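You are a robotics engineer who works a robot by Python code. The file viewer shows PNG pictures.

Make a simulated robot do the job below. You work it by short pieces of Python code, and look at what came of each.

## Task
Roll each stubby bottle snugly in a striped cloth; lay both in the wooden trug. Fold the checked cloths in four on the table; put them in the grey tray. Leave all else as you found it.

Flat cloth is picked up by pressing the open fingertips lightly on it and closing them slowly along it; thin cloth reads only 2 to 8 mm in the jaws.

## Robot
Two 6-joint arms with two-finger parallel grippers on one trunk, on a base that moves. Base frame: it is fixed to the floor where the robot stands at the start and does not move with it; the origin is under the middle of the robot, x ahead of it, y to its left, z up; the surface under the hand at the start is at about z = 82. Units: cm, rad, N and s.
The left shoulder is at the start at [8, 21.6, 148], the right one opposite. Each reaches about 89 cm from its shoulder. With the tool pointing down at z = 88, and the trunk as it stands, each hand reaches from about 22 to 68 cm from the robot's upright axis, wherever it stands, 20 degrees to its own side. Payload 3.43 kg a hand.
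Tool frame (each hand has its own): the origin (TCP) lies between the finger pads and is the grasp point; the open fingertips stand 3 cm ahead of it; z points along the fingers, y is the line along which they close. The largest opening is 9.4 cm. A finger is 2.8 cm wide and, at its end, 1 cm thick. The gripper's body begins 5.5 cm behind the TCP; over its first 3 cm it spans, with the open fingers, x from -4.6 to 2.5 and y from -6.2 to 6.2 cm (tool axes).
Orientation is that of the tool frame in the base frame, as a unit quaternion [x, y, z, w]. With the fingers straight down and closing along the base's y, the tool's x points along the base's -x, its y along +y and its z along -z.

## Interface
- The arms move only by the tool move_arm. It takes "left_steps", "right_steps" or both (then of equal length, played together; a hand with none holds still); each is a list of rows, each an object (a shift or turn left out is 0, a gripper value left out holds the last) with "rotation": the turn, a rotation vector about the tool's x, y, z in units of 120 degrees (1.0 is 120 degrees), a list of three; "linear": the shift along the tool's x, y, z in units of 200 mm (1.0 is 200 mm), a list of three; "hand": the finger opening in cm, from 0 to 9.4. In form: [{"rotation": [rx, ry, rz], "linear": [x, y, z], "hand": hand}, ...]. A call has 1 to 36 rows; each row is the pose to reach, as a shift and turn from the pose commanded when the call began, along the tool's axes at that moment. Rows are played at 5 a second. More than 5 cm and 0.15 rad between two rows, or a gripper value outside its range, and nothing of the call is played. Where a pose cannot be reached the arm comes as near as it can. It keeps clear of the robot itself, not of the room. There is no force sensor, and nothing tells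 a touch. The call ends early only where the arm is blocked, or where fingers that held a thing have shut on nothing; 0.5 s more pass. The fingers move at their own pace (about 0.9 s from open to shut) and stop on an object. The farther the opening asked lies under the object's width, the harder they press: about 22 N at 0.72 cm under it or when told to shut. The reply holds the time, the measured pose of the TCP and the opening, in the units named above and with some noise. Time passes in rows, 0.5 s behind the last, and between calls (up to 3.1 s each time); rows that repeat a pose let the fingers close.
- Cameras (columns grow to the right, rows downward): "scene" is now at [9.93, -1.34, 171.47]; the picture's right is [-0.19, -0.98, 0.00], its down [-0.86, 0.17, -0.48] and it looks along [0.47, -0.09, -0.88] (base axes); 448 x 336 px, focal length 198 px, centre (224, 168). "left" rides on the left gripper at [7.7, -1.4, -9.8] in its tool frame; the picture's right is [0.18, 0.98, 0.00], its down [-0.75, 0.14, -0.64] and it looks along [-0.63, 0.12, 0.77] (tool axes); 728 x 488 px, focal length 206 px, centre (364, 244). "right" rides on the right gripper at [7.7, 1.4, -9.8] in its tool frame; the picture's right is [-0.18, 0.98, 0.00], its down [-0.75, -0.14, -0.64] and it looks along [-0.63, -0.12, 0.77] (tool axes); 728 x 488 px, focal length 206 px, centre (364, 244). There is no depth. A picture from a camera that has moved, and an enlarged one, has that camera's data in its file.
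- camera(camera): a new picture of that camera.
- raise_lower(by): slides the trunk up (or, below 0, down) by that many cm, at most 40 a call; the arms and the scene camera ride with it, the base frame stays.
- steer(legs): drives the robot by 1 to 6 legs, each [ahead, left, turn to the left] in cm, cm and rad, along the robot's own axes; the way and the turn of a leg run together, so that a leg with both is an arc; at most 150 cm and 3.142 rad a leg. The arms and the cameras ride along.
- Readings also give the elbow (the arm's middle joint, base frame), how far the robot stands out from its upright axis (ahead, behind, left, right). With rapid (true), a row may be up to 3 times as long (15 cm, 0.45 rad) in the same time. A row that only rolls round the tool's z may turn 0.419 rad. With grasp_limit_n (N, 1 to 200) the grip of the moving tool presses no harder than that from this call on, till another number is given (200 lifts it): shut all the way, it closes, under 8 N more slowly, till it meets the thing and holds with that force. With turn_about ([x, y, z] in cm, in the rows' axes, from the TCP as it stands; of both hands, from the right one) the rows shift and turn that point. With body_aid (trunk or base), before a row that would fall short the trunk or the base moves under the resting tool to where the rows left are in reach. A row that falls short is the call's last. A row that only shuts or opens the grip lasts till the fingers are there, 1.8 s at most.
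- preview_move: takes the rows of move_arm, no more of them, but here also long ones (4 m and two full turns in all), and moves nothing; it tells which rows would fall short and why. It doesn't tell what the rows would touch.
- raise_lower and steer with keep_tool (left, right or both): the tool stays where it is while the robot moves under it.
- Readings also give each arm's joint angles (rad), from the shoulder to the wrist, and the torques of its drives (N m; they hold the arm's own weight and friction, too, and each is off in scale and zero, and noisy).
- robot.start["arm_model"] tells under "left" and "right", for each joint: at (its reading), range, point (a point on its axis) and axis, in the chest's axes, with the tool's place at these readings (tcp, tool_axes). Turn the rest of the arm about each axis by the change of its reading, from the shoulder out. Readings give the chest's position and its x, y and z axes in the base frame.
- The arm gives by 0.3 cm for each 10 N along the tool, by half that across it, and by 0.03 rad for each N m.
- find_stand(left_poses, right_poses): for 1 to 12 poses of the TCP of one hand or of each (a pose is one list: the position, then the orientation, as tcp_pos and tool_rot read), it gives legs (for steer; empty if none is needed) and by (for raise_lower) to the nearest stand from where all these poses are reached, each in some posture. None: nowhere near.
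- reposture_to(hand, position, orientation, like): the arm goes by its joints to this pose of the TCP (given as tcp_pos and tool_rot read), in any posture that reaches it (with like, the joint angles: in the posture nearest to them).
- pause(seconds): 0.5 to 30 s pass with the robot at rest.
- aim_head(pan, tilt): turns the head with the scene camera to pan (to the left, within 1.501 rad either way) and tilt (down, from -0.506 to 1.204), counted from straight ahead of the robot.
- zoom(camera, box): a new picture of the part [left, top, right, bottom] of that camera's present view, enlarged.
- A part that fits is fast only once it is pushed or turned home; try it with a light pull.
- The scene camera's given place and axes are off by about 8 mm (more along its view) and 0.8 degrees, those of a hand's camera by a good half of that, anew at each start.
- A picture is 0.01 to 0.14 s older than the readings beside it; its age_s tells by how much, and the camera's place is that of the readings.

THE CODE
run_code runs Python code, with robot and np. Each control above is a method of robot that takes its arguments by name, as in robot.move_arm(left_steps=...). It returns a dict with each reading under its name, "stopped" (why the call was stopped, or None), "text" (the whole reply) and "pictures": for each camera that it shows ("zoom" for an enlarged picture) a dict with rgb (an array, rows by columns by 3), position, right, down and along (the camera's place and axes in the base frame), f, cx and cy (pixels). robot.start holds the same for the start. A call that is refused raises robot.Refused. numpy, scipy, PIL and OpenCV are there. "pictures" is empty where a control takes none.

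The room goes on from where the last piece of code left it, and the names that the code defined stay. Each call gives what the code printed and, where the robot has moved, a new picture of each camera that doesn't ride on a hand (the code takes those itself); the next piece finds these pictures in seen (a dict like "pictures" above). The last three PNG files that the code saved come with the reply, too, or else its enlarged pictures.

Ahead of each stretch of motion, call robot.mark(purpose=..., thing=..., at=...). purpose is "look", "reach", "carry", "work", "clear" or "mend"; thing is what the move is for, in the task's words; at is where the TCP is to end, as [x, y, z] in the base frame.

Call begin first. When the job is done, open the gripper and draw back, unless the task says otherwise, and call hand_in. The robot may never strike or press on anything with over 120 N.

Request:
begin()

```text
The code runs in /workdir/runs/start0.
clock: 0.0
left_tcp_pos: [47.81, 54.16, 100.05]
left_tool_rot: [0.0, 1.0, 0.0, 0.0]
left_grip_width: 9.38
left_joint angles: [0.686, 0.466, 0.0, 1.323, 0.0, -1.789, -0.686]
left_joint torques: [-1.98, 14.88, -0.87, 7.12, -0.06, -0.12, 0.02]
left_elbow: [23.2, 34.0, 117.3]
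right_tcp_pos: [54.75, -32.84, 105.82]
right_tool_rot: [-0.001, 1.0, 0.0, 0.001]
right_grip_width: 9.38
right_joint angles: [0.237, 0.407, 0.0, 1.604, 0.0, -2.009, -0.237]
right_joint torques: [-0.12, 18.06, 1.84, 6.75, -0.04, -0.18, -0.07]
right_elbow: [25.2, -25.7, 116.2]
trunk travel left (down, up): [-81.1, 2.9]
robot x, y, heading: [-0.07, 0.21, -0.002]
stands out: [60.0, 33.0, 60.0, 39.0]
chest position: [0.04, 0.01, 147.98]
chest axes: [[1.0, 0.0, -0.0002], [0.0, 1.0, 0.0], [0.0002, 0.0, 1.0]]
head pan, tilt: [-0.195, 1.07]
at 0 s; pictures: scene
```

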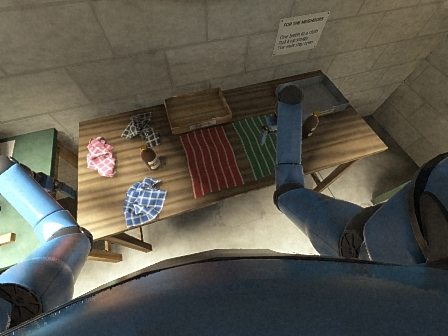

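```python
from PIL import Image
import numpy as np, json
print(robot.start.keys())
print({k:v for k,v in robot.start.items() if k not in('pictures',)})
def save(p,name,scale=1):
    im=Image.fromarray(np.asarray(p['rgb']).astype(np.uint8))
    if scale!=1: im=im.resize((int(im.width*scale),int(im.height*scale)),Image.LANCZOS)
    im.save(name)
r=robot.zoom(camera='scene',box=[60,60,400,280]); print(r['pictures'].keys()); z=r['pictures']['zoom']; print(z['rgb'].shape,{k:v for k,v in z.items() if k!='rgb'}); save(z,'a.png')
r=robot.camera(camera='left'); save(r['pictures']['left'],'b.png')
r=robot.camera(camera='right'); save(r['pictures']['right'],'c.png')
```

```text
dict_keys(['stopped', 'text', 'clock', 'left_tcp_pos', 'left_tool_rot', 'left_grip_width', 'left_joint angles', 'left_joint torques', 'left_elbow', 'right_tcp_pos', 'right_tool_rot', 'right_grip_width', 'right_joint angles', 'right_joint torques', 'right_elbow', 'trunk travel left (down, up)', 'robot x, y, heading', 'stands out', 'chest position', 'chest axes', 'head pan, tilt', 'pictures', 'arm_model'])
{'stopped': None, 'text': 'clock: 0.0\nleft_tcp_pos: [47.81, 54.16, 100.05]\nleft_tool_rot: [0.0, 1.0, 0.0, 0.0]\nleft_grip_width: 9.38\nleft_joint angles: [0.686, 0.466, 0.0, 1.323, 0.0, -1.789, -0.686]\nleft_joint torques: [-1.98, 14.88, -0.87, 7.12, -0.06, -0.12, 0.02]\nleft_elbow: [23.2, 34.0, 117.3]\nright_tcp_pos: [54.75, -32.84, 105.82]\nright_tool_rot: [-0.001, 1.0, 0.0, 0.001]\nright_grip_width: 9.38\nright_joint angles: [0.237, 0.407, 0.0, 1.604, 0.0, -2.009, -0.237]\nright_joint torques: [-0.12, 18.06, 1.84, 6.75, -0.04, -0.18, -0.07]\nright_elbow: [25.2, -25.7, 116.2]\ntrunk travel left (down, up): [-81.1, 2.9]\nrobot x, y, heading: [-0.07, 0.21, -0.002]\nstands out: [60.0, 33.0, 60.0, 39.0]\nchest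 position: [0.04, 0.01, 147.98]\nchest axes: [[1.0, 0.0, -0.0002], [0.0, 1.0, 0.0], [0.0002, 0.0, 1.0]]\nhead pan, tilt: [-0.195, 1.07]', 'clock': 0.0, 'left_tcp_pos': [47.81, 54.16, 100.05], 'left_tool_rot': [0.0, 1.0, 0.0, 0.0], 'left_grip_width': 9.38, 'left_joint angles': [0.686, 0.466, 0.0, 1.323, 0.0, -1.789, -0.686], 'left_joint torques': [-1.98, 14.88, -0.87, 7.12, -0.06, -0.12, 0.02], 'left_elbow': [23.2, 34.0, 117.3], 'right_tcp_pos': [54.75, -32.84, 105.82], 'right_tool_rot': [-0.001, 1.0, 0.0, 0.001], 'right_grip_width': 9.38, 'right_joint angles': [0.237, 0.407, 0.0, 1.604, 0.0, -2.009, -0.237], 'right_joint torques': [-0.12, 18.06, 1.84, 6.75, -0.04, -0.18, -0.07], 'right_elbow': [25.2, -25.7, 116.2], 'trunk travel left (down, up)': [-81.1, 2.9], 'robot x, y, heading': [-0.07, 0.21, -0.002], 'stands out': [60.0, 33.0, 60.0, 39.0], 'chest position': [0.04, 0.01, 147.98], 'chest axes': [[1.0, 0.0, -0.0002], [0.0, 1.0, 0.0], [0.0002, 0.0, 1.0]], 'head pan, tilt': [-0.195, 1.07], 'arm_model': {'left': {'at': [0.68644, 0.4667, 0.0, 1.32296, -0.00017, -1.78914, -0.68644], 'range': [[-1.8675, 1.8675], [-1.15192, 2.16421], [0.0, 0.0], [0.03491, 2.56563], [-2.86234, 2.86234], [-2.00713, 2.00713], [-3.00197, 3.00197]], 'point': [[7.96, 21.56, 10.21], [7.96, 21.56, 0.02], [11.75, 24.66, -9.68], [23.14, 33.99, -30.67], [31.44, 40.78, -32.08], [47.74, 54.14, -27.38], [47.75, 54.15, -34.38]], 'axis': [[-0.0002, 0.0, 1.0], [0.6337, -0.7736, 0.0001], [0.0, 0.0, 0.0], [0.6337, -0.7736, 0.0001], [-0.755, -0.6186, -0.2174], [0.6338, -0.7735, -0.0001], [-0.0006, -0.0006, 1.0]], 'slides': [False, False, False, False, False, False, False], 'tcp': [47.76, 54.15, -47.88], 'tool_axes': [[-1.0, 0.0, -0.0006], [0.0, 1.0, 0.0006], [0.0006, 0.0006, -1.0]]}, 'right': {'at': [0.23719, 0.40666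, 0.0, 1.60413, 0.00035, -2.00957, -0.23806], 'range': [[-1.8675, 1.8675], [-1.15192, 2.16421], [0.0, 0.0], [0.03491, 2.56563], [-2.86234, 2.86234], [-2.00713, 2.00713], [-3.00197, 3.00197]], 'point': [[7.96, -21.57, 10.21], [7.96, -21.57, 0.02], [12.15, -22.58, -9.96], [25.21, -25.73, -31.8], [35.68, -28.27, -30.82], [54.67, -32.86, -21.61], [54.68, -32.85, -28.61]], 'axis': [[0.0002, 0.0, -1.0], [-0.2349, -0.972, -0.0001], [0.0, 0.0, 0.0], [-0.2349, -0.972, -0.0001], [0.8793, -0.2126, 0.4261], [-0.2348, -0.9721, -0.0005], [0.0015, 0.0002, -1.0]], 'slides': [False, False, False, False, False, False, False], 'tcp': [54.7, -32.85, -42.11], 'tool_axes': [[-1.0, -0.0012, -0.0015], [-0.0012, 1.0, 0.0002], [0.0015, 0.0002, -1.0]]}}}
dict_keys(['zoom'])
(336, 448, 3) {'position': array([  9.93,  -1.34, 171.47]), 'right': array([-1.934e-01, -9.811e-01,  1.000e-04]), 'down': array([-0.8607,  0.1696, -0.4801]), 'along': array([ 0.471 , -0.0929, -0.8772]), 'f': 260.5, 'cx': 216.1, 'cy': 165.4, 'age_s': 0.027}
at 0 s; pictures: a.png, b.png, c.png
```

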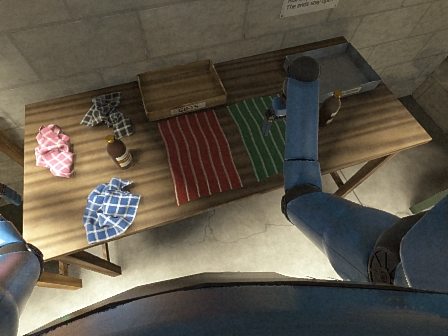

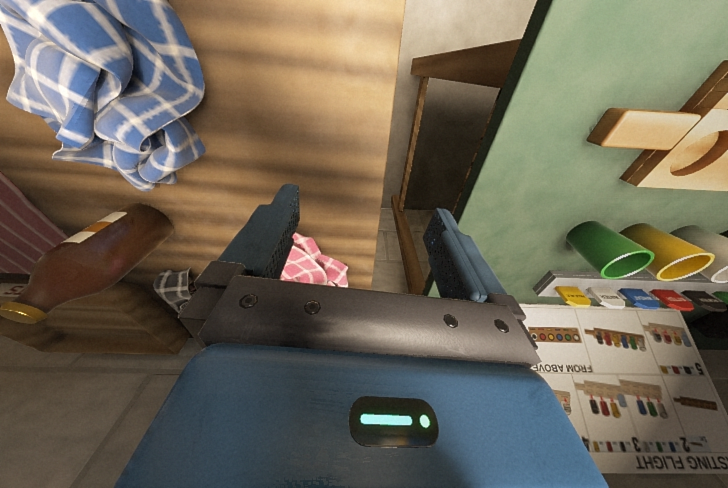

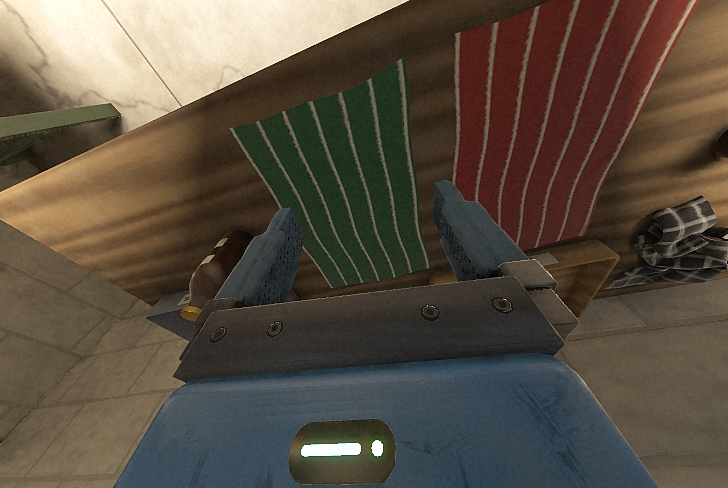

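```python
def zm(box,name,cam='scene',scale=2):
    r=robot.zoom(camera=cam,box=box); z=r['pictures']['zoom']; save(z,name,scale); return z
z1=zm([260,0,350,68],'a.png')
z2=zm([70,95,190,185],'b.png')
z3=zm([100,160,190,228],'c.png')
```

```text
at 0 s; pictures: a.png, b.png, c.png
```

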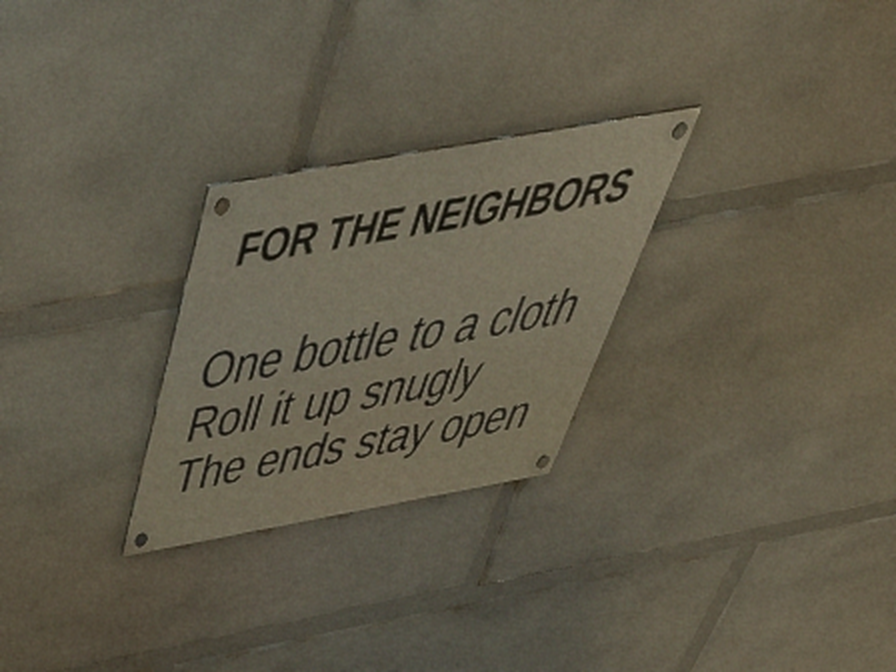

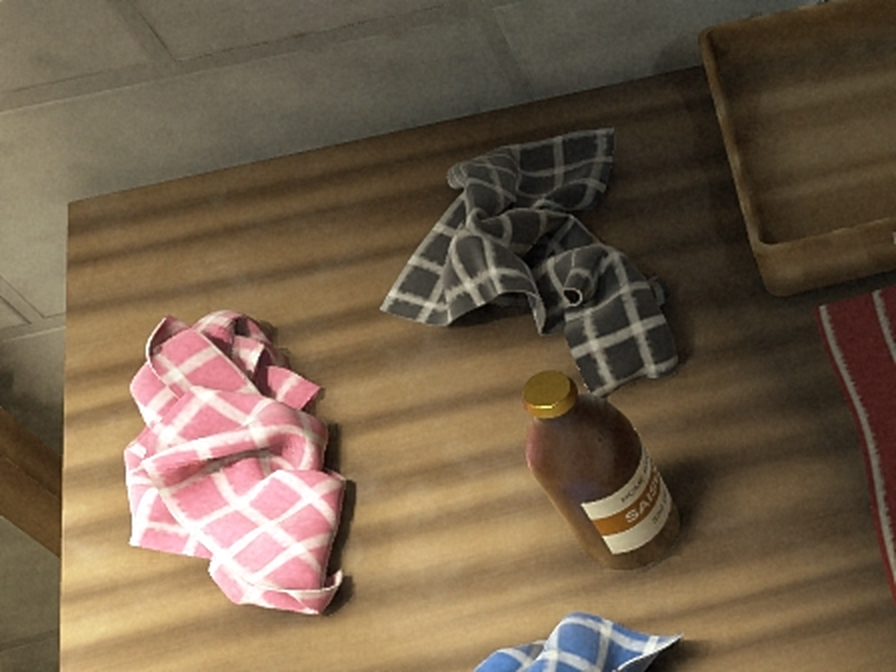

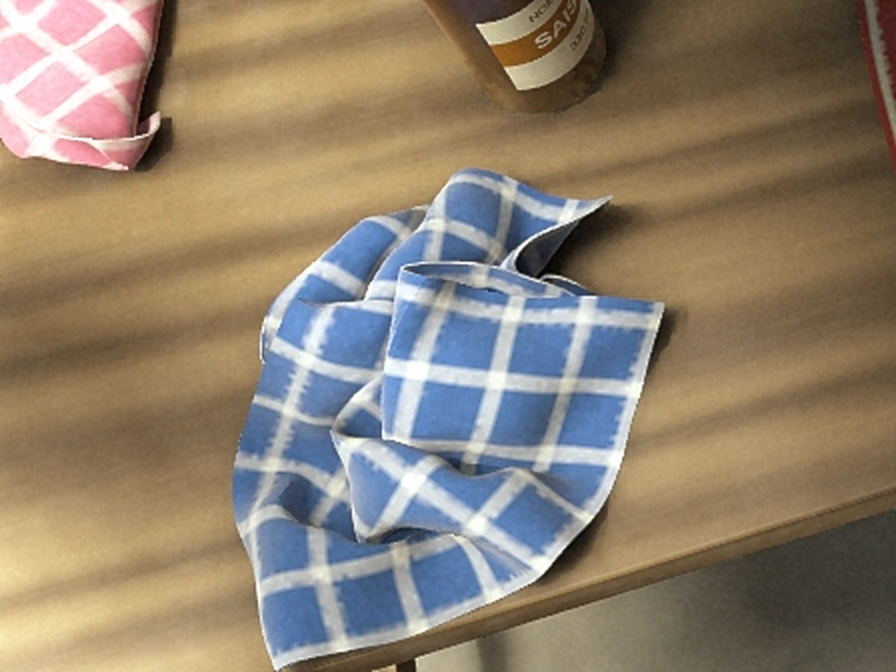

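```python
z4=zm([150,75,250,150],'a.png')
z5=zm([170,105,300,203],'b.png')
z6=zm([265,60,395,158],'c.png')
```

```text
at 0 s; pictures: a.png, b.png, c.png
```

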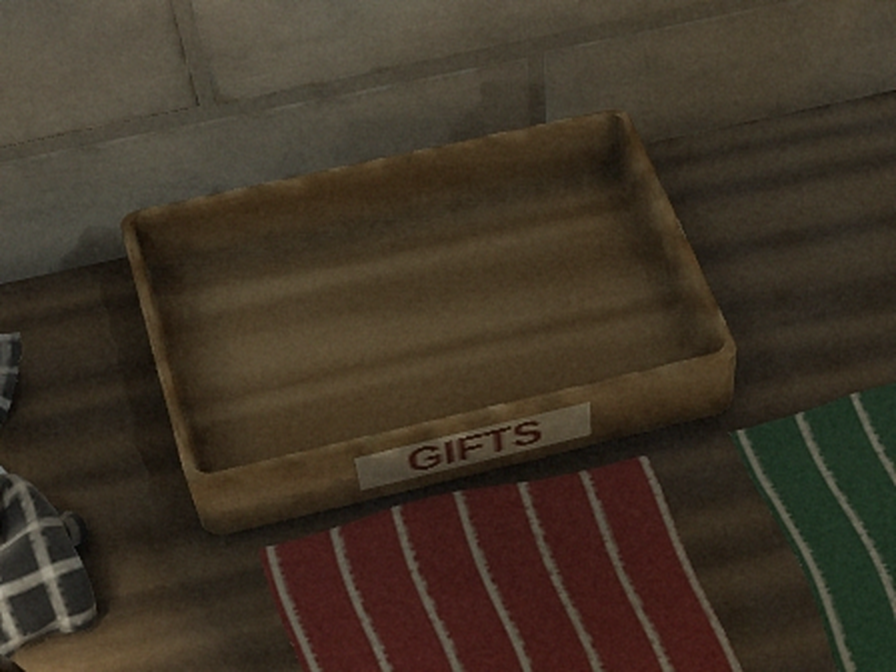

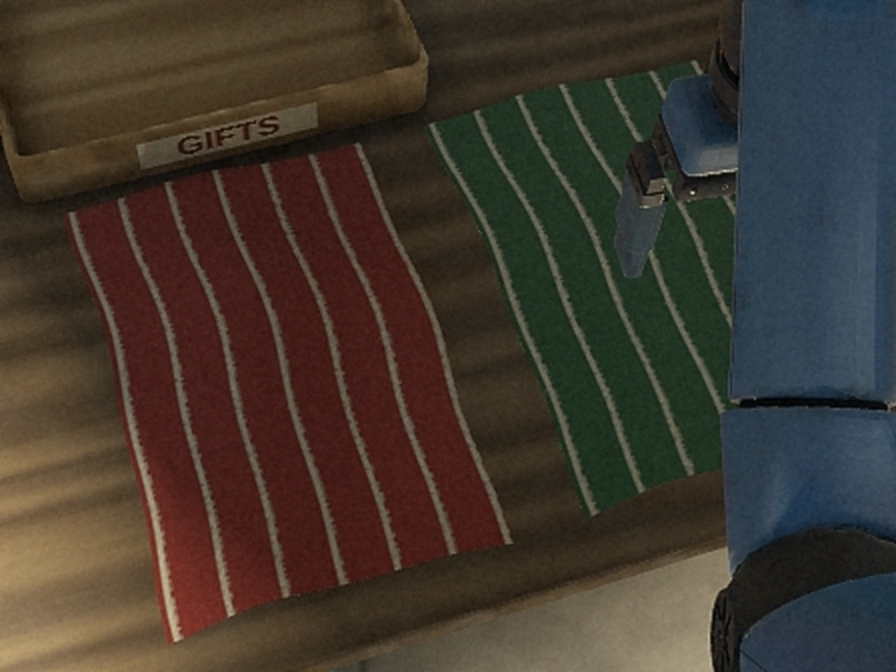

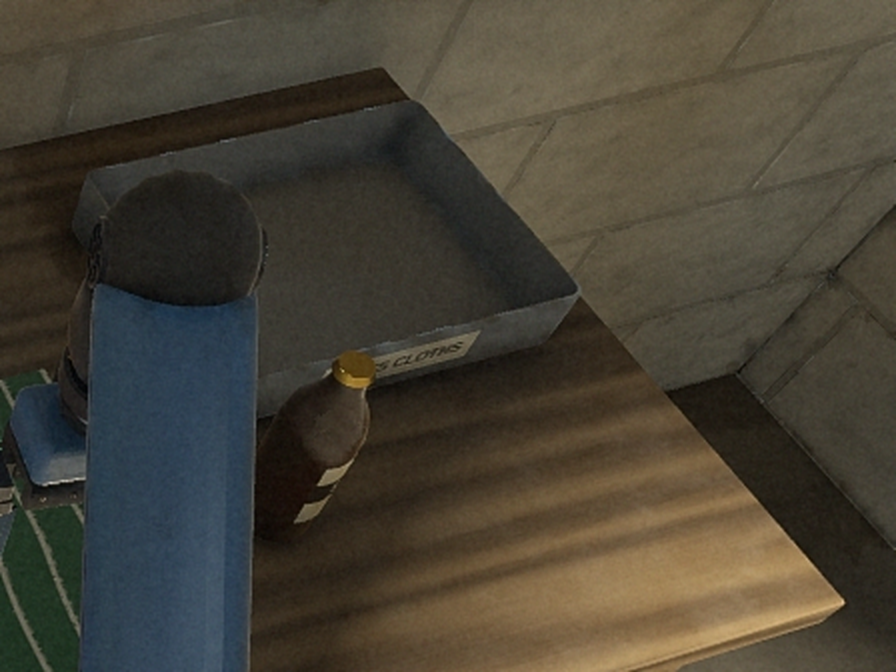

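```python
import cv2
from PIL import ImageDraw
from scipy.spatial.transform import Rotation as Rot
def ray(p,u,v):
    d=np.array(p['along'])+np.array(p['right'])*(u-p['cx'])/p['f']+np.array(p['down'])*(v-p['cy'])/p['f']
    return np.array(p['position'],float),d/np.linalg.norm(d)
def onz(p,u,v,z=82.):
    o,d=ray(p,u,v); return o+d*(z-o[2])/d[2]
def proj(p,X):
    X=np.asarray(X,float)-np.array(p['position']); w=X@np.array(p['along'])
    return np.stack([p['cx']+p['f']*(X@np.array(p['right']))/w,p['cy']+p['f']*(X@np.array(p['down']))/w],-1)
def tri(*obs):
    A=np.zeros((3,3));b=np.zeros(3)
    for p,u,v in obs:
        o,d=ray(p,u,v);M=np.eye(3)-np.outer(d,d);A+=M;b+=M@o
    X=np.linalg.solve(A,b)
    return X,[round(float(np.linalg.norm(np.cross(X-ray(*ob)[0],ray(*ob)[1]))),2) for ob in obs]
def topdown(p,x0,x1,y0,y1,z=82.,s=8,name=None,grid=5,gain=1.0):
    H=int((x1-x0)*s);W=int((y1-y0)*s)
    xs=x1-(np.arange(H)+.5)/s; ys=y1-(np.arange(W)+.5)/s
    X=np.stack(np.broadcast_arrays(xs[:,None],ys[None,:],z),-1)
    uv=proj(p,X).astype(np.float32)
    w=(X-np.array(p['position']))@np.array(p['along']); uv[w<=0]=-1
    im=cv2.remap(np.asarray(p['rgb']).astype(np.uint8),uv[...,0]-.5,uv[...,1]-.5,cv2.INTER_CUBIC)
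    if gain!=1: im=(255*(im/255.)**(1/gain)).astype(np.uint8)
    I=Image.fromarray(im)
    if grid:
        D=ImageDraw.Draw(I,'RGBA')
        for x in np.arange(np.ceil(x0/grid)*grid,x1,grid):
            D.line([(0,(x1-x)*s),(W,(x1-x)*s)],fill=(255,255,0,70));D.text((2,(x1-x)*s-11),'%g'%x,fill=(255,255,0,255))
        for y in np.arange(np.ceil(y0/grid)*grid,y1,grid):
            D.line([((y1-y)*s,0),((y1-y)*s,H)],fill=(255,255,0,70));D.text(((y1-y)*s+2,2),'%g'%y,fill=(0,255,255,255))
    if name: I.save(name)
    return I
S0=robot.camera(camera='scene')['pictures']['scene']
L0=robot.camera(camera='left')['pictures']['left']
R0=robot.camera(camera='right')['pictures']['right']
topdown(z,25,110,-110,65,s=7,name='a.png',grid=10,gain=1.3)
topdown(R0,25,110,-110,65,s=7,name='b.png',grid=10,gain=1.3)
topdown(L0,25,110,-110,65,s=7,name='c.png',grid=10,gain=1.3)
```

```text
at 0 s; pictures: a.png, b.png, c.png
```

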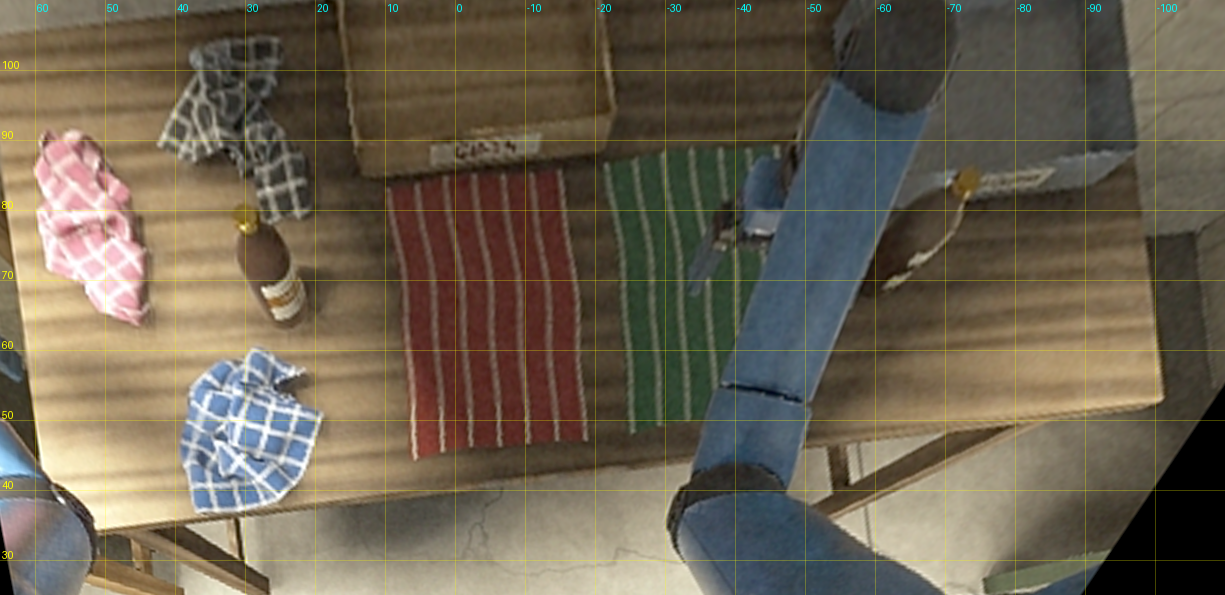

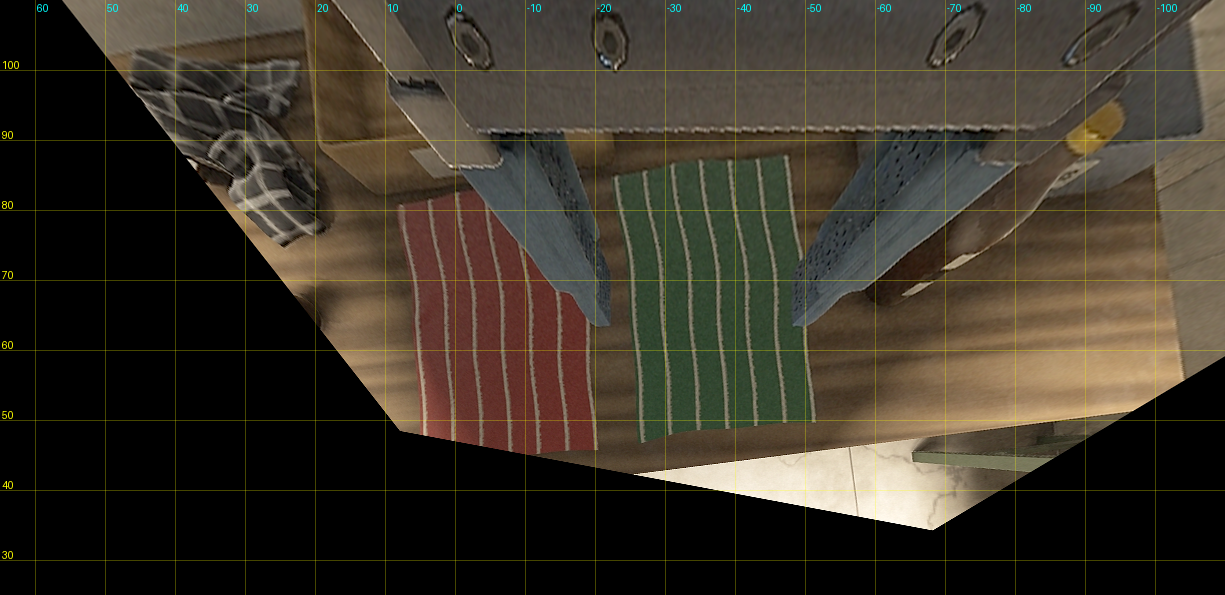

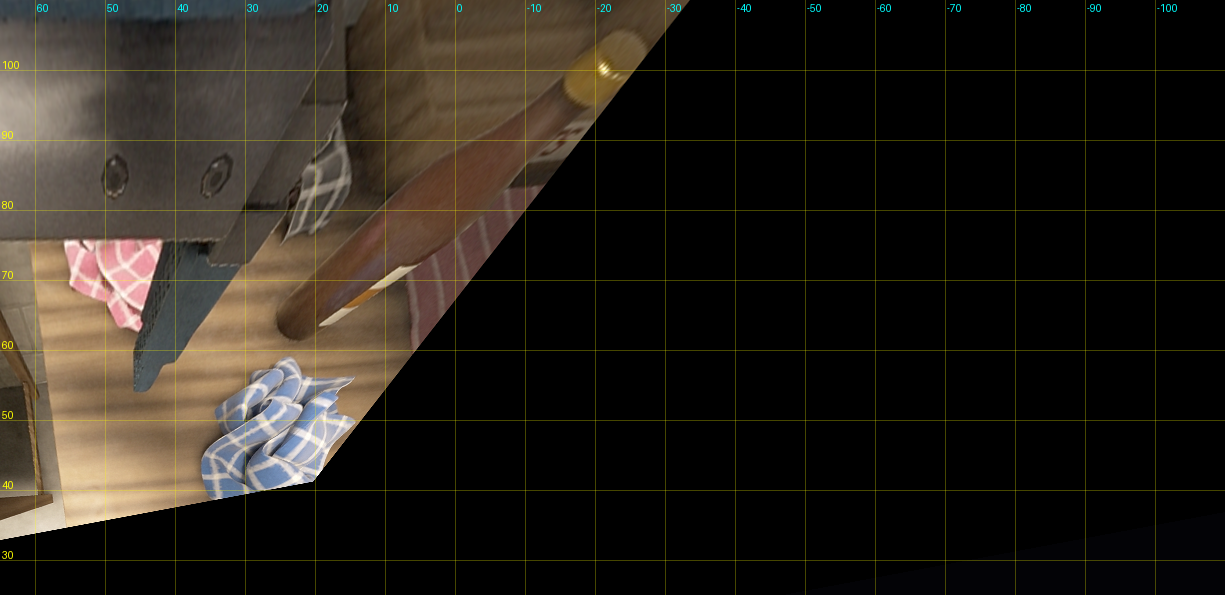

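```python
import time, os
print(os.cpu_count())
def zpic(cam,box):
    return robot.zoom(camera=cam,box=box)['pictures']['zoom']
def gam(p,g):
    q=dict(p); q['rgb']=(255*(np.asarray(p['rgb'])/255.)**(1/g)).astype(np.uint8); return q
zb1=zpic('scene',[115,138,190,194]); save(gam(zb1,1.3),'a.png',2)
zb2=zpic('left',[0,170,200,340]); print(zb2['rgb'].shape); save(gam(zb2,1.5),'b.png',1)
zb3=zpic('right',[130,200,310,340]); save(gam(zb3,1.5),'c.png',1)
for q in (zb1,zb2,zb3): print({k:v for k,v in q.items() if k!='rgb'})
```

```text
2
(488, 728, 3)
{'position': array([  9.93,  -1.34, 171.47]), 'right': array([-1.934e-01, -9.811e-01,  1.000e-04]), 'down': array([-0.8607,  0.1696, -0.4801]), 'along': array([ 0.471 , -0.0929, -0.8772]), 'f': 1181.1, 'cx': 651.1, 'cy': 179.9, 'age_s': 0.027}
{'position': array([ 40.03,  52.71, 109.82]), 'right': array([-1.834e-01,  9.830e-01,  9.000e-04]), 'down': array([0.753 , 0.1399, 0.643 ]), 'along': array([ 0.6319,  0.1186, -0.7659]), 'f': 591.5, 'cx': 1044.9, 'cy': 212.4, 'age_s': 0.05}
{'position': array([ 46.98, -31.33, 115.47]), 'right': array([0.1837, 0.983 , 0.001 ]), 'down': array([ 0.7524, -0.1413,  0.6434]), 'along': array([ 0.6326, -0.1174, -0.7656]), 'f': 718.3, 'cx': 865.9, 'cy': 153.4, 'age_s': 0.035}
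at 0 s; pictures: a.png, b.png, c.png
```

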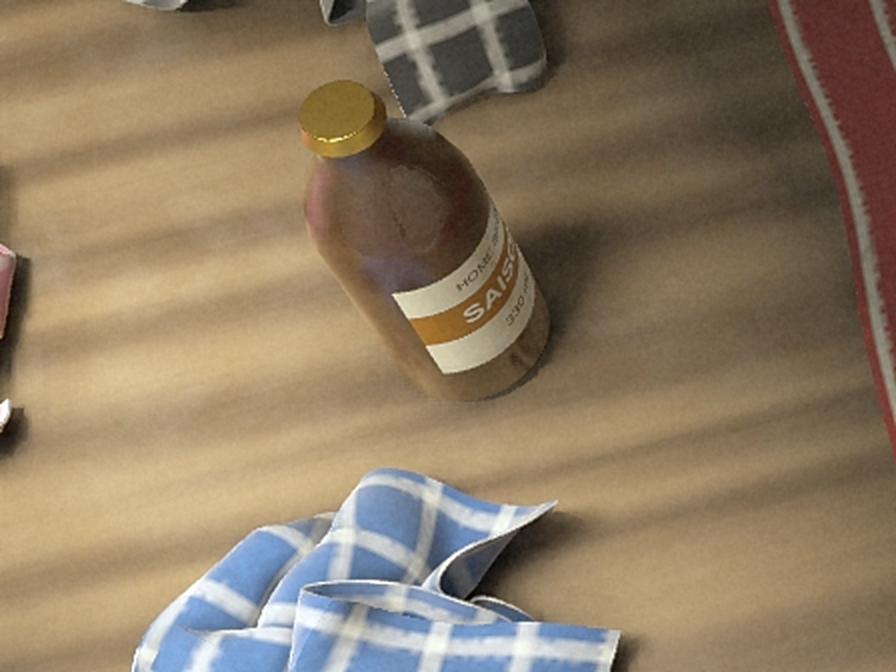

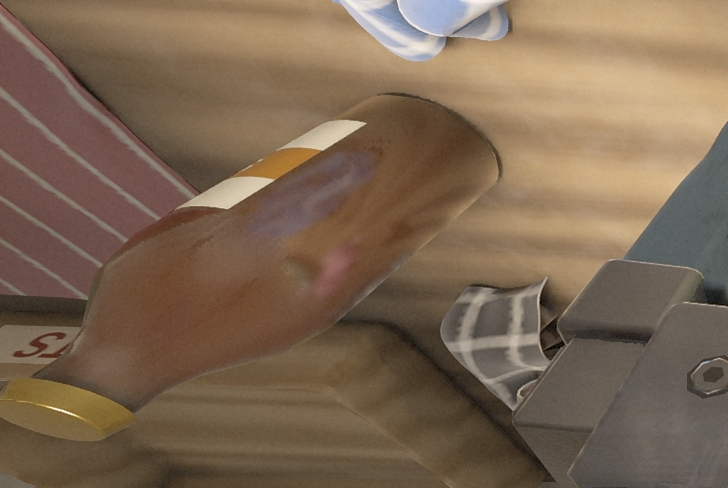

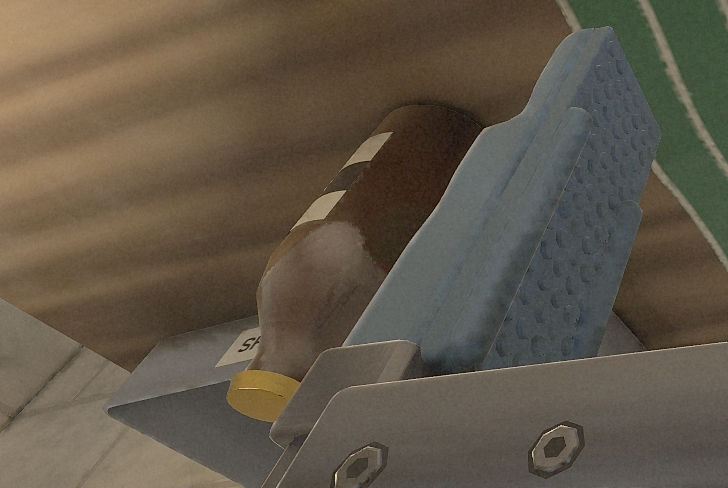

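```python
lib=r'''
import numpy as np, cv2
from scipy.spatial.transform import Rotation as Rot, Slerp
from scipy.optimize import least_squares
from PIL import Image, ImageDraw
AM=robot.start['arm_model']
ACT=[0,1,3,4,5,6]
def fk(side,q,pts=False):
    m=AM[side]; R=np.eye(3); t=np.zeros(3); P=[];A=[]
    for i in range(7):
        p=np.array(m['point'][i]); a=np.array(m['axis'][i])
        P.append(R@p+t); A.append(R@a)
        if i==2: continue
        Ri=Rot.from_rotvec(a/np.linalg.norm(a)*(q[i]-m['at'][i])).as_matrix()
        t=R@(p-Ri@p)+t; R=R@Ri
    X=R@np.array(m['tcp'])+t; RR=R@Rot.from_matrix(np.array(m['tool_axes']).T).as_matrix()
    return (X,RR,P,A) if pts else (X,RR)
def ik(side,X,RR,q0,it=60):
    q=np.array(q0,float); rg=np.array(AM[side]['range'])
    for k in range(it):
        x,r,P,A=fk(side,q,True)
        e=np.r_[X-x,20*Rot.from_matrix(RR@r.T).as_rotvec()]
        if np.linalg.norm(e)<0.01: break
        J=np.array([np.r_[np.cross(A[i],x-P[i]),20*A[i]] for i in ACT]).T
        dq=J.T@np.linalg.solve(J@J.T+0.5*np.eye(6),e)
        dq*=min(1,0.4/np.abs(dq).max())
        q[ACT]+=dq; q=np.clip(q,rg[:,0],rg[:,1])
    return q,float(np.linalg.norm(e))
'''
exec(lib)
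st=robot.start
for s in('left','right'):
    print(fk(s,st[s+'_joint angles']))
zf=zpic('right',[190,160,540,340]); save(gam(zf,1.3),'a.png',1.5)
zf2=zpic('left',[190,160,540,340]); save(gam(zf2,1.3),'b.png',1.5)
zf3=zpic('scene',[250,110,290,150]); save(gam(zf3,1.5),'c.png',2)
```

```text
(array([ 47.75329277,  54.11086628, -47.91471969]), array([[-9.99999953e-01,  3.69027334e-05,  3.02971959e-04],
       [ 3.69457780e-05,  9.99999989e-01,  1.42070097e-04],
       [-3.02966713e-04,  1.42081284e-04, -9.99999944e-01]]))
(array([ 54.72459475, -32.85322383, -42.0975772 ]), array([[-9.99997599e-01, -1.80729267e-04,  2.18369699e-03],
       [-1.81362851e-04,  9.99999942e-01, -2.89948331e-04],
       [-2.18364446e-03, -2.90343677e-04, -9.99997574e-01]]))
at 0 s; pictures: a.png, b.png, c.png
```

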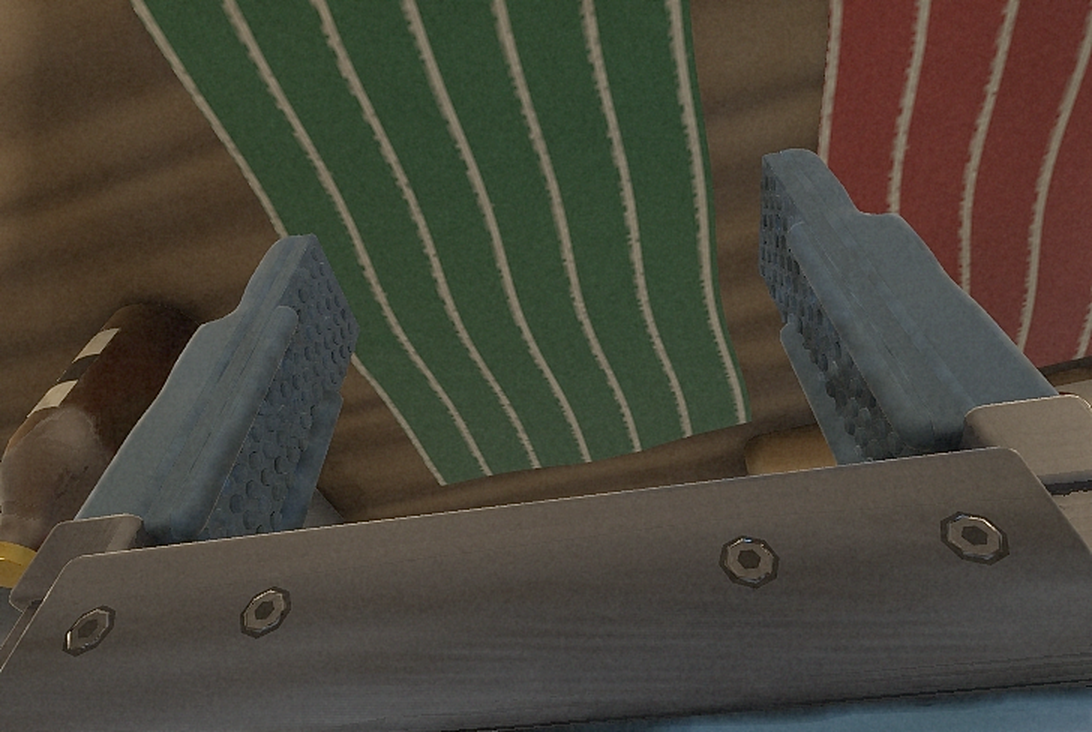

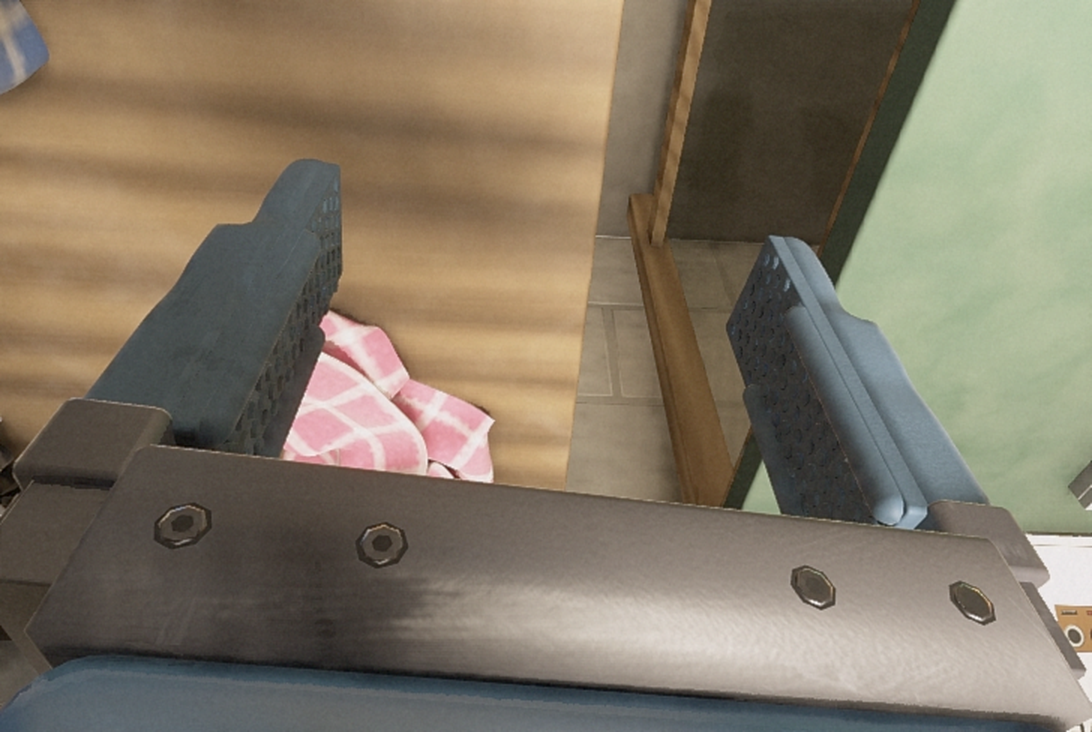

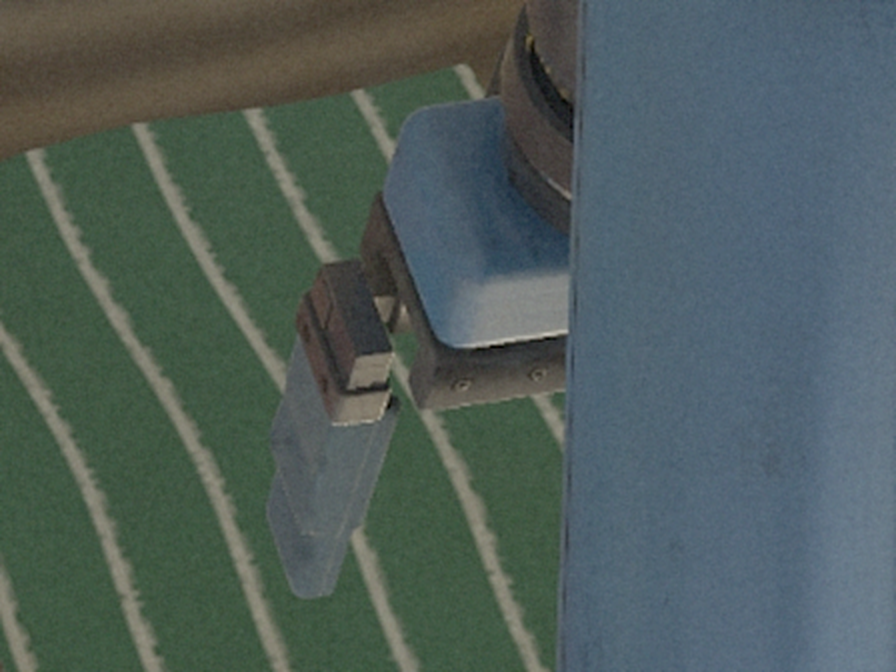

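```python
SZ={'scene':(448,336),'left':(728,488),'right':(728,488)}
def hires(cam,box=None,k=3):
    W,H=SZ[cam]
    base=robot.camera(camera=cam); b=base['pictures'][cam]
    if box is None: box=[0,0,W,H]
    box=[max(0,int(box[0])),max(0,int(box[1])),min(W,int(box[2])),min(H,int(box[3]))]
    tw,th=W/k,H/k
    nx=int(np.ceil((box[2]-box[0])/(tw-2)));ny=int(np.ceil((box[3]-box[1])/(th-2)))
    OW,OH=int((box[2]-box[0])*k),int((box[3]-box[1])*k)
    out=np.zeros((OH,OW,3),np.float32);wt=np.zeros((OH,OW),np.float32)
    f=b['f']*k;cx=(b['cx']-box[0])*k;cy=(b['cy']-box[1])*k
    for i in range(nx):
        for j in range(ny):
            l=min(box[0]+i*(tw-2),W-tw);t=min(box[1]+j*(th-2),H-th)
            z=zpic(cam,[int(round(l)),int(round(t)),int(round(l+tw)),int(round(t+th))])
            s=f/z['f']
            M=np.array([[s,0,cx-s*z['cx']+.5*s-.5],[0,s,cy-s*z['cy']+.5*s-.5]])
            im=np.asarray(z['rgb']).astype(np.float32)
            m=cv2.warpAffine(np.ones(im.shape[:2],np.float32),M,(OW,OH))
            out+=cv2.warpAffine(im,M,(OW,OH));wt+=m
    p=dict(b);p.update(rgb=np.clip(out/np.maximum(wt,1e-3)[...,None],0,255).astype(np.uint8),f=f,cx=cx,cy=cy,cam=cam)
    return p
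t0=time.time()
HS0=hires('scene',[70,60,395,240],4);print(time.time()-t0)
HR0=hires('right',[0,0,728,350],2);HL0=hires('left',[0,0,430,350],2);print(time.time()-t0)
save(gam(HS0,1.3),'a.png');save(gam(HR0,1.3),'b.png');save(gam(HL0,1.3),'c.png')
```

```text
3.9465954303741455
10.29605770111084
at 0 s; pictures: a.png, b.png, c.png
```

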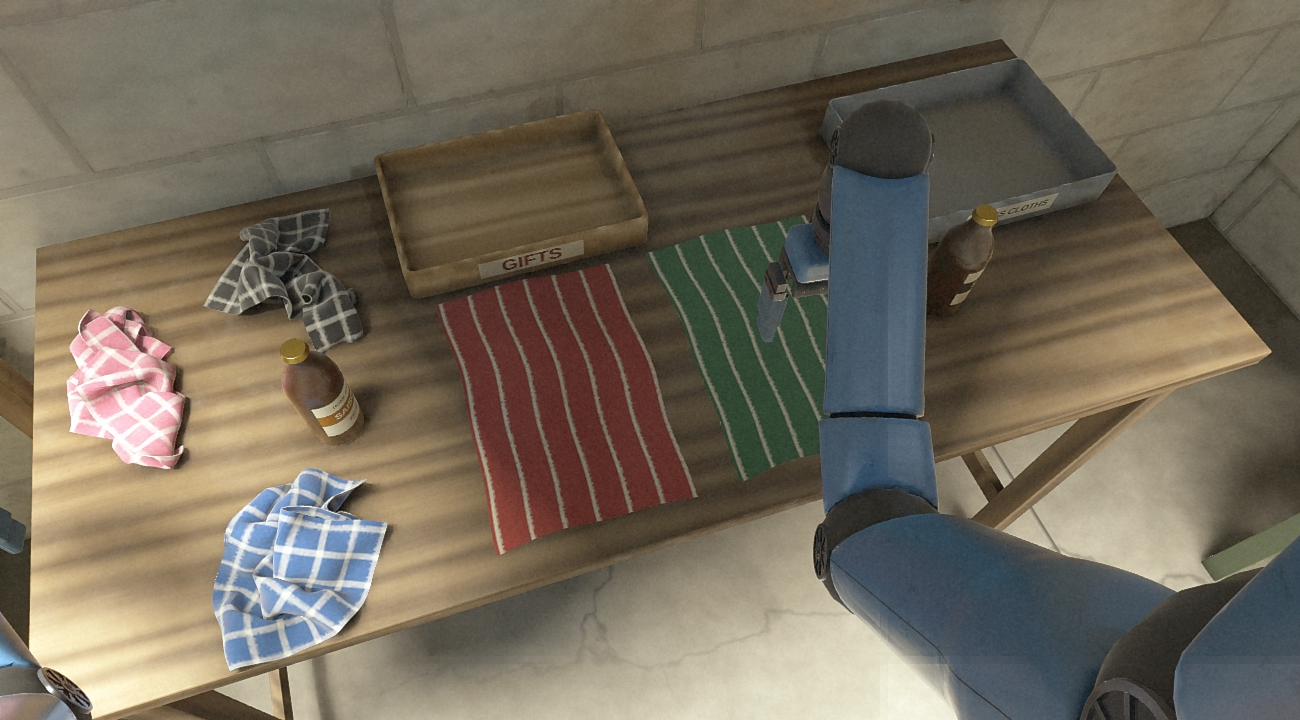

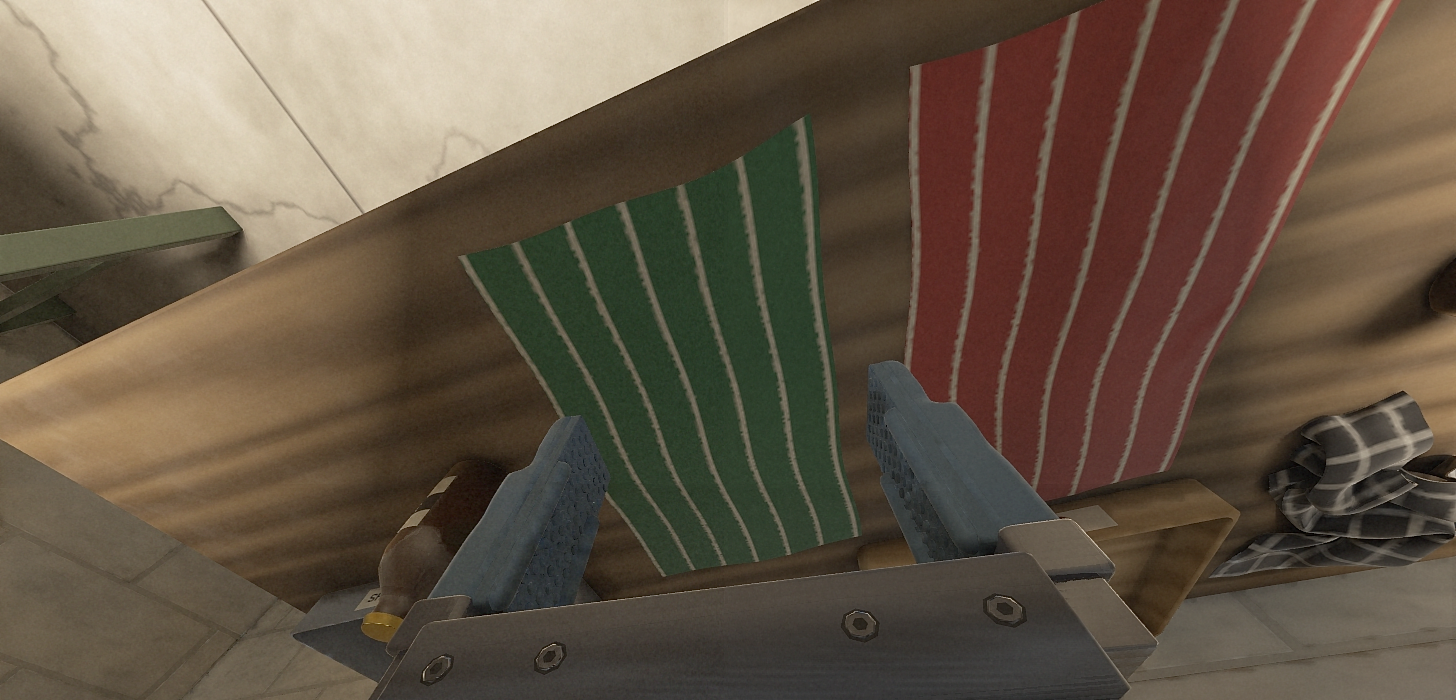

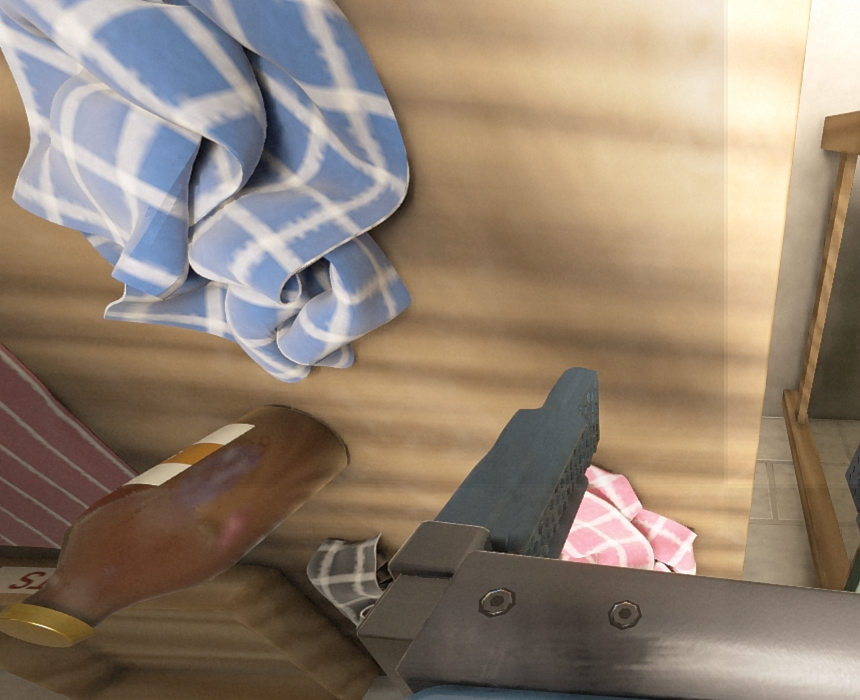

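```python
CAL={c:np.zeros(6) for c in('scene','left','right')}
def cor(p,cam=None,cal=None):
    cam=cam or p['cam']; c=(cal or CAL)[cam]
    raw=p.get('raw',p)
    B=np.array([raw['right'],raw['down'],raw['along']],float).T
    U,_,Vt=np.linalg.svd(B);B=U@Vt
    B2=B@Rot.from_rotvec(c[3:]).as_matrix()
    q=dict(p);q.update(position=np.array(raw['position'])+B@c[:3],right=B2[:,0],down=B2[:,1],along=B2[:,2],cam=cam,raw={k:raw[k] for k in('position','right','down','along')})
    return q
def toolpose(r,side): return np.array(r[side+'_tcp_pos'],float),Rot.from_quat(r[side+'_tool_rot']).as_matrix()
zf['cam']='right';zf2['cam']='left';zf3['cam']='scene'
PTS={ # name:(on table?, [(pic,u,v)])
 'rNR':(1,[(HS0,697,497),(HR0,911,66)]),'rN2':(1,[(HS0,662,503),(HR0,991,46)]),'rN3':(1,[(HS0,630,512),(HR0,1074,13)]),
 'gNL':(1,[(HS0,741,481),(HR0,808,114)]),'gN2':(1,[(HS0,771,467),(HR0,739,158)]),'gFL':(1,[(HS0,648,253),(HR0,861,535)]),
 'gFR':(1,[(HS0,805,216),(HR0,663,576)]),'rFL':(1,[(HS0,437,305),(HR0,1173,471)]),
 'trayc':(0,[(HS0,1116,171),(HR0,293,637)]),'blk':(0,[(HS0,330,209),(HR0,1208,577)]),
 'bl1':(0,[(HS0,367,480),(HL0,104,319)]),'bl2':(0,[(HS0,387,523),(HL0,13,197)]),
 'lab1':(0,[(HS0,312,411),(HL0,126,483)]),'lab2':(0,[(HS0,331,436),(HL0,254,424)]),
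}
rs=robot.camera(camera='scene'); 
TP={s:toolpose(robot.start,s) for s in('left','right')}
# tool-fixed observations: (pic,u,v,toolpose,key)
def tp_from_cam(p,side):
    return TP[side]
TOBS=[]
for (u,v),k in zip([(314,234),(359,328),(763,155),(762,272),(89,629),(266,611),(749,561),(974,537)],['t+-','t--','t++','t-+','a-','b-','b+','a+']): TOBS.append((zf,u/1.5,v/1.5,TP['right'],k))
for (u,v),k in zip([(340,165),(342,275),(769,236),(727,328),(183,525),(381,544),(813,587),(972,602)],['t+-','t--','t++','t-+','a-','b-','b+','a+']): TOBS.append((zf2,u/1.5,v/1.5,TP['left'],k))
TOBS+= [(zf3,462/2,384/2,TP['right'],'a+'),(zf3,539/2,373/2,TP['right'],'b+')]
def bundle(verbose=True,zprior=(82,0.5)):
    names=list(PTS)
    X0=[tri(*[(cor(p),u,v) for p,u,v in PTS[n][1]])[0] for n in names]
    x0=np.r_[CAL['scene'],CAL['left'],CAL['right'],82,1.1,2.5,-6,4,2,np.ravel(X0)]
    def res(x,det=False):
        cal={'scene':x[:6],'left':x[6:12],'right':x[12:18]};zt,w,sx,sz,sa,sb=x[18:24];X=x[24:].reshape(-1,3)
        r=list(x[:3]/np.array([.5,.5,.8]))+list(x[3:6]/.01)+list(x[6:9]/.3)+list(x[9:12]/.006)+list(x[12:15]/.3)+list(x[15:18]/.006)+[(zt-zprior[0])/zprior[1],(sx-2.5)/.3]
        cache={};D={}
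        def C(p):
            if id(p) not in cache: cache[id(p)]=cor(p,cal=cal)
            return cache[id(p)]
        for n,Xi in zip(names,X):
            if PTS[n][0]: r.append((Xi[2]-zt-.1)/.05)
            for p,u,v in PTS[n][1]:
                e=(proj(C(p),Xi)-[u,v]); r+=list(e/max(1.2,p['f']*.0015)); D.setdefault(n,[]).append(np.round(e,1).tolist())
        for p,u,v,(t,R),k in TOBS:
            sg=lambda c:1 if c=='+' else -1
            if k[0]=='t': L=[sg(k[1])*w,sg(k[2])*4.69,2.95];s=2.5
            else: L=[sx,sg(k[1])*(sa if k[0]=='a' else sb),sz];s=max(1.5,p['f']*.0015)
            e=proj(C(p),t+R@np.array(L))-[u,v]; r+=list(e/s); D.setdefault(p['cam']+k,[]).append(np.round(e,1).tolist())
        return D if det else np.array(r)
    o=least_squares(res,x0,loss='soft_l1',f_scale=2)
    x=o.x;CAL.update(scene=x[:6],left=x[6:12],right=x[12:18])
    cov=np.linalg.inv(o.jac.T@o.jac)
    if verbose:
        print({k:np.round(v,4).tolist() for k,v in CAL.items()});print('zt,w,..',np.round(x[18:24],2),'sd zt',np.sqrt(cov[18,18]).round(2));print(res(x,True))
    return dict(zip(names,x[24:].reshape(-1,3))),x[18]
np.set_printoptions(suppress=True,precision=2,linewidth=160)
XP,zt=bundle();print(XP)
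```

```text
{'scene': [0.3698, -0.0243, 0.7321, -0.0087, 0.0152, -0.0116], 'left': [-0.1497, -0.0356, 0.1274, -0.0006, -0.0039, 0.0055], 'right': [-0.0778, 0.0892, 0.6807, 0.0019, -0.0, 0.003]}
zt,w,.. [81.68  1.35  2.31 -6.28  3.88  2.13] sd zt 0.26
{'rNR': [[0.0, -0.2], [0.0, -0.1]], 'rN2': [[0.7, -0.4], [0.3, -0.0]], 'rN3': [[0.5, -0.3], [0.2, 0.0]], 'gNL': [[0.1, 0.8], [0.1, 0.3]], 'gN2': [[1.1, 0.1], [0.5, 0.1]], 'gFL': [[-0.1, 0.7], [-0.1, 0.6]], 'gFR': [[-0.1, 0.5], [-0.1, 0.5]], 'rFL': [[-1.1, -0.3], [-0.8, -0.8]], 'trayc': [[-0.2, -0.3], [-0.1, -0.2]], 'blk': [[0.0, -0.1], [0.0, -0.1]], 'bl1': [[-0.2, -1.3], [0.1, -0.6]], 'bl2': [[-0.0, -0.2], [0.0, -0.1]], 'lab1': [[0.1, 0.3], [0.0, 0.2]], 'lab2': [[0.1, 0.3], [-0.0, 0.2]], 'rightt+-': [[1.4, -0.5]], 'rightt--': [[2.1, 1.7]], 'rightt++': [[0.7, -0.8]], 'rightt-+': [[-1.0, -2.6]], 'righta-': [[0.7, 0.3]], 'rightb-': [[-0.8, 0.1]], 'rightb+': [[-0.7, -0.2]], 'righta+': [[0.2, 0.0]], 'leftt+-': [[0.1, 1.0]], 'leftt--': [[0.6, -0.4]], 'leftt++': [[-0.7, 0.2]], 'leftt-+': [[-1.4, 1.1]], 'lefta-': [[-0.2, -0.1]], 'leftb-': [[0.2, 0.2]], 'leftb+': [[0.1, -0.3]], 'lefta+': [[0.0, 0.1]], 'scenea+': [[-0.2, 0.2]], 'sceneb+': [[-1.4, 0.2]]}
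{'rNR': array([ 46.12, -20.59,  81.78]), 'rN2': array([ 46.15, -16.28,  81.77]), 'rN3': array([ 45.69, -12.17,  81.78]), 'gNL': array([ 47.08, -26.46,  81.79]), 'gN2': array([ 48.34, -30.83,  81.78]), 'gFL': array([ 84.83, -22.71,  81.78]), 'gFR': array([ 87.77, -47.51,  81.78]), 'rFL': array([81.  ,  8.29, 81.8 ]), 'trayc': array([ 83.22, -92.56,  87.77]), 'blk': array([102.16,  22.42,  81.18]), 'bl1': array([54.32, 18.17, 84.87]), 'bl2': array([48.84, 16.43, 83.51]), 'lab1': array([60.33, 22.23, 91.94]), 'lab2': array([61.11, 22.3 , 84.41])}
at 0 s; pictures: none, as the robot has not moved
```

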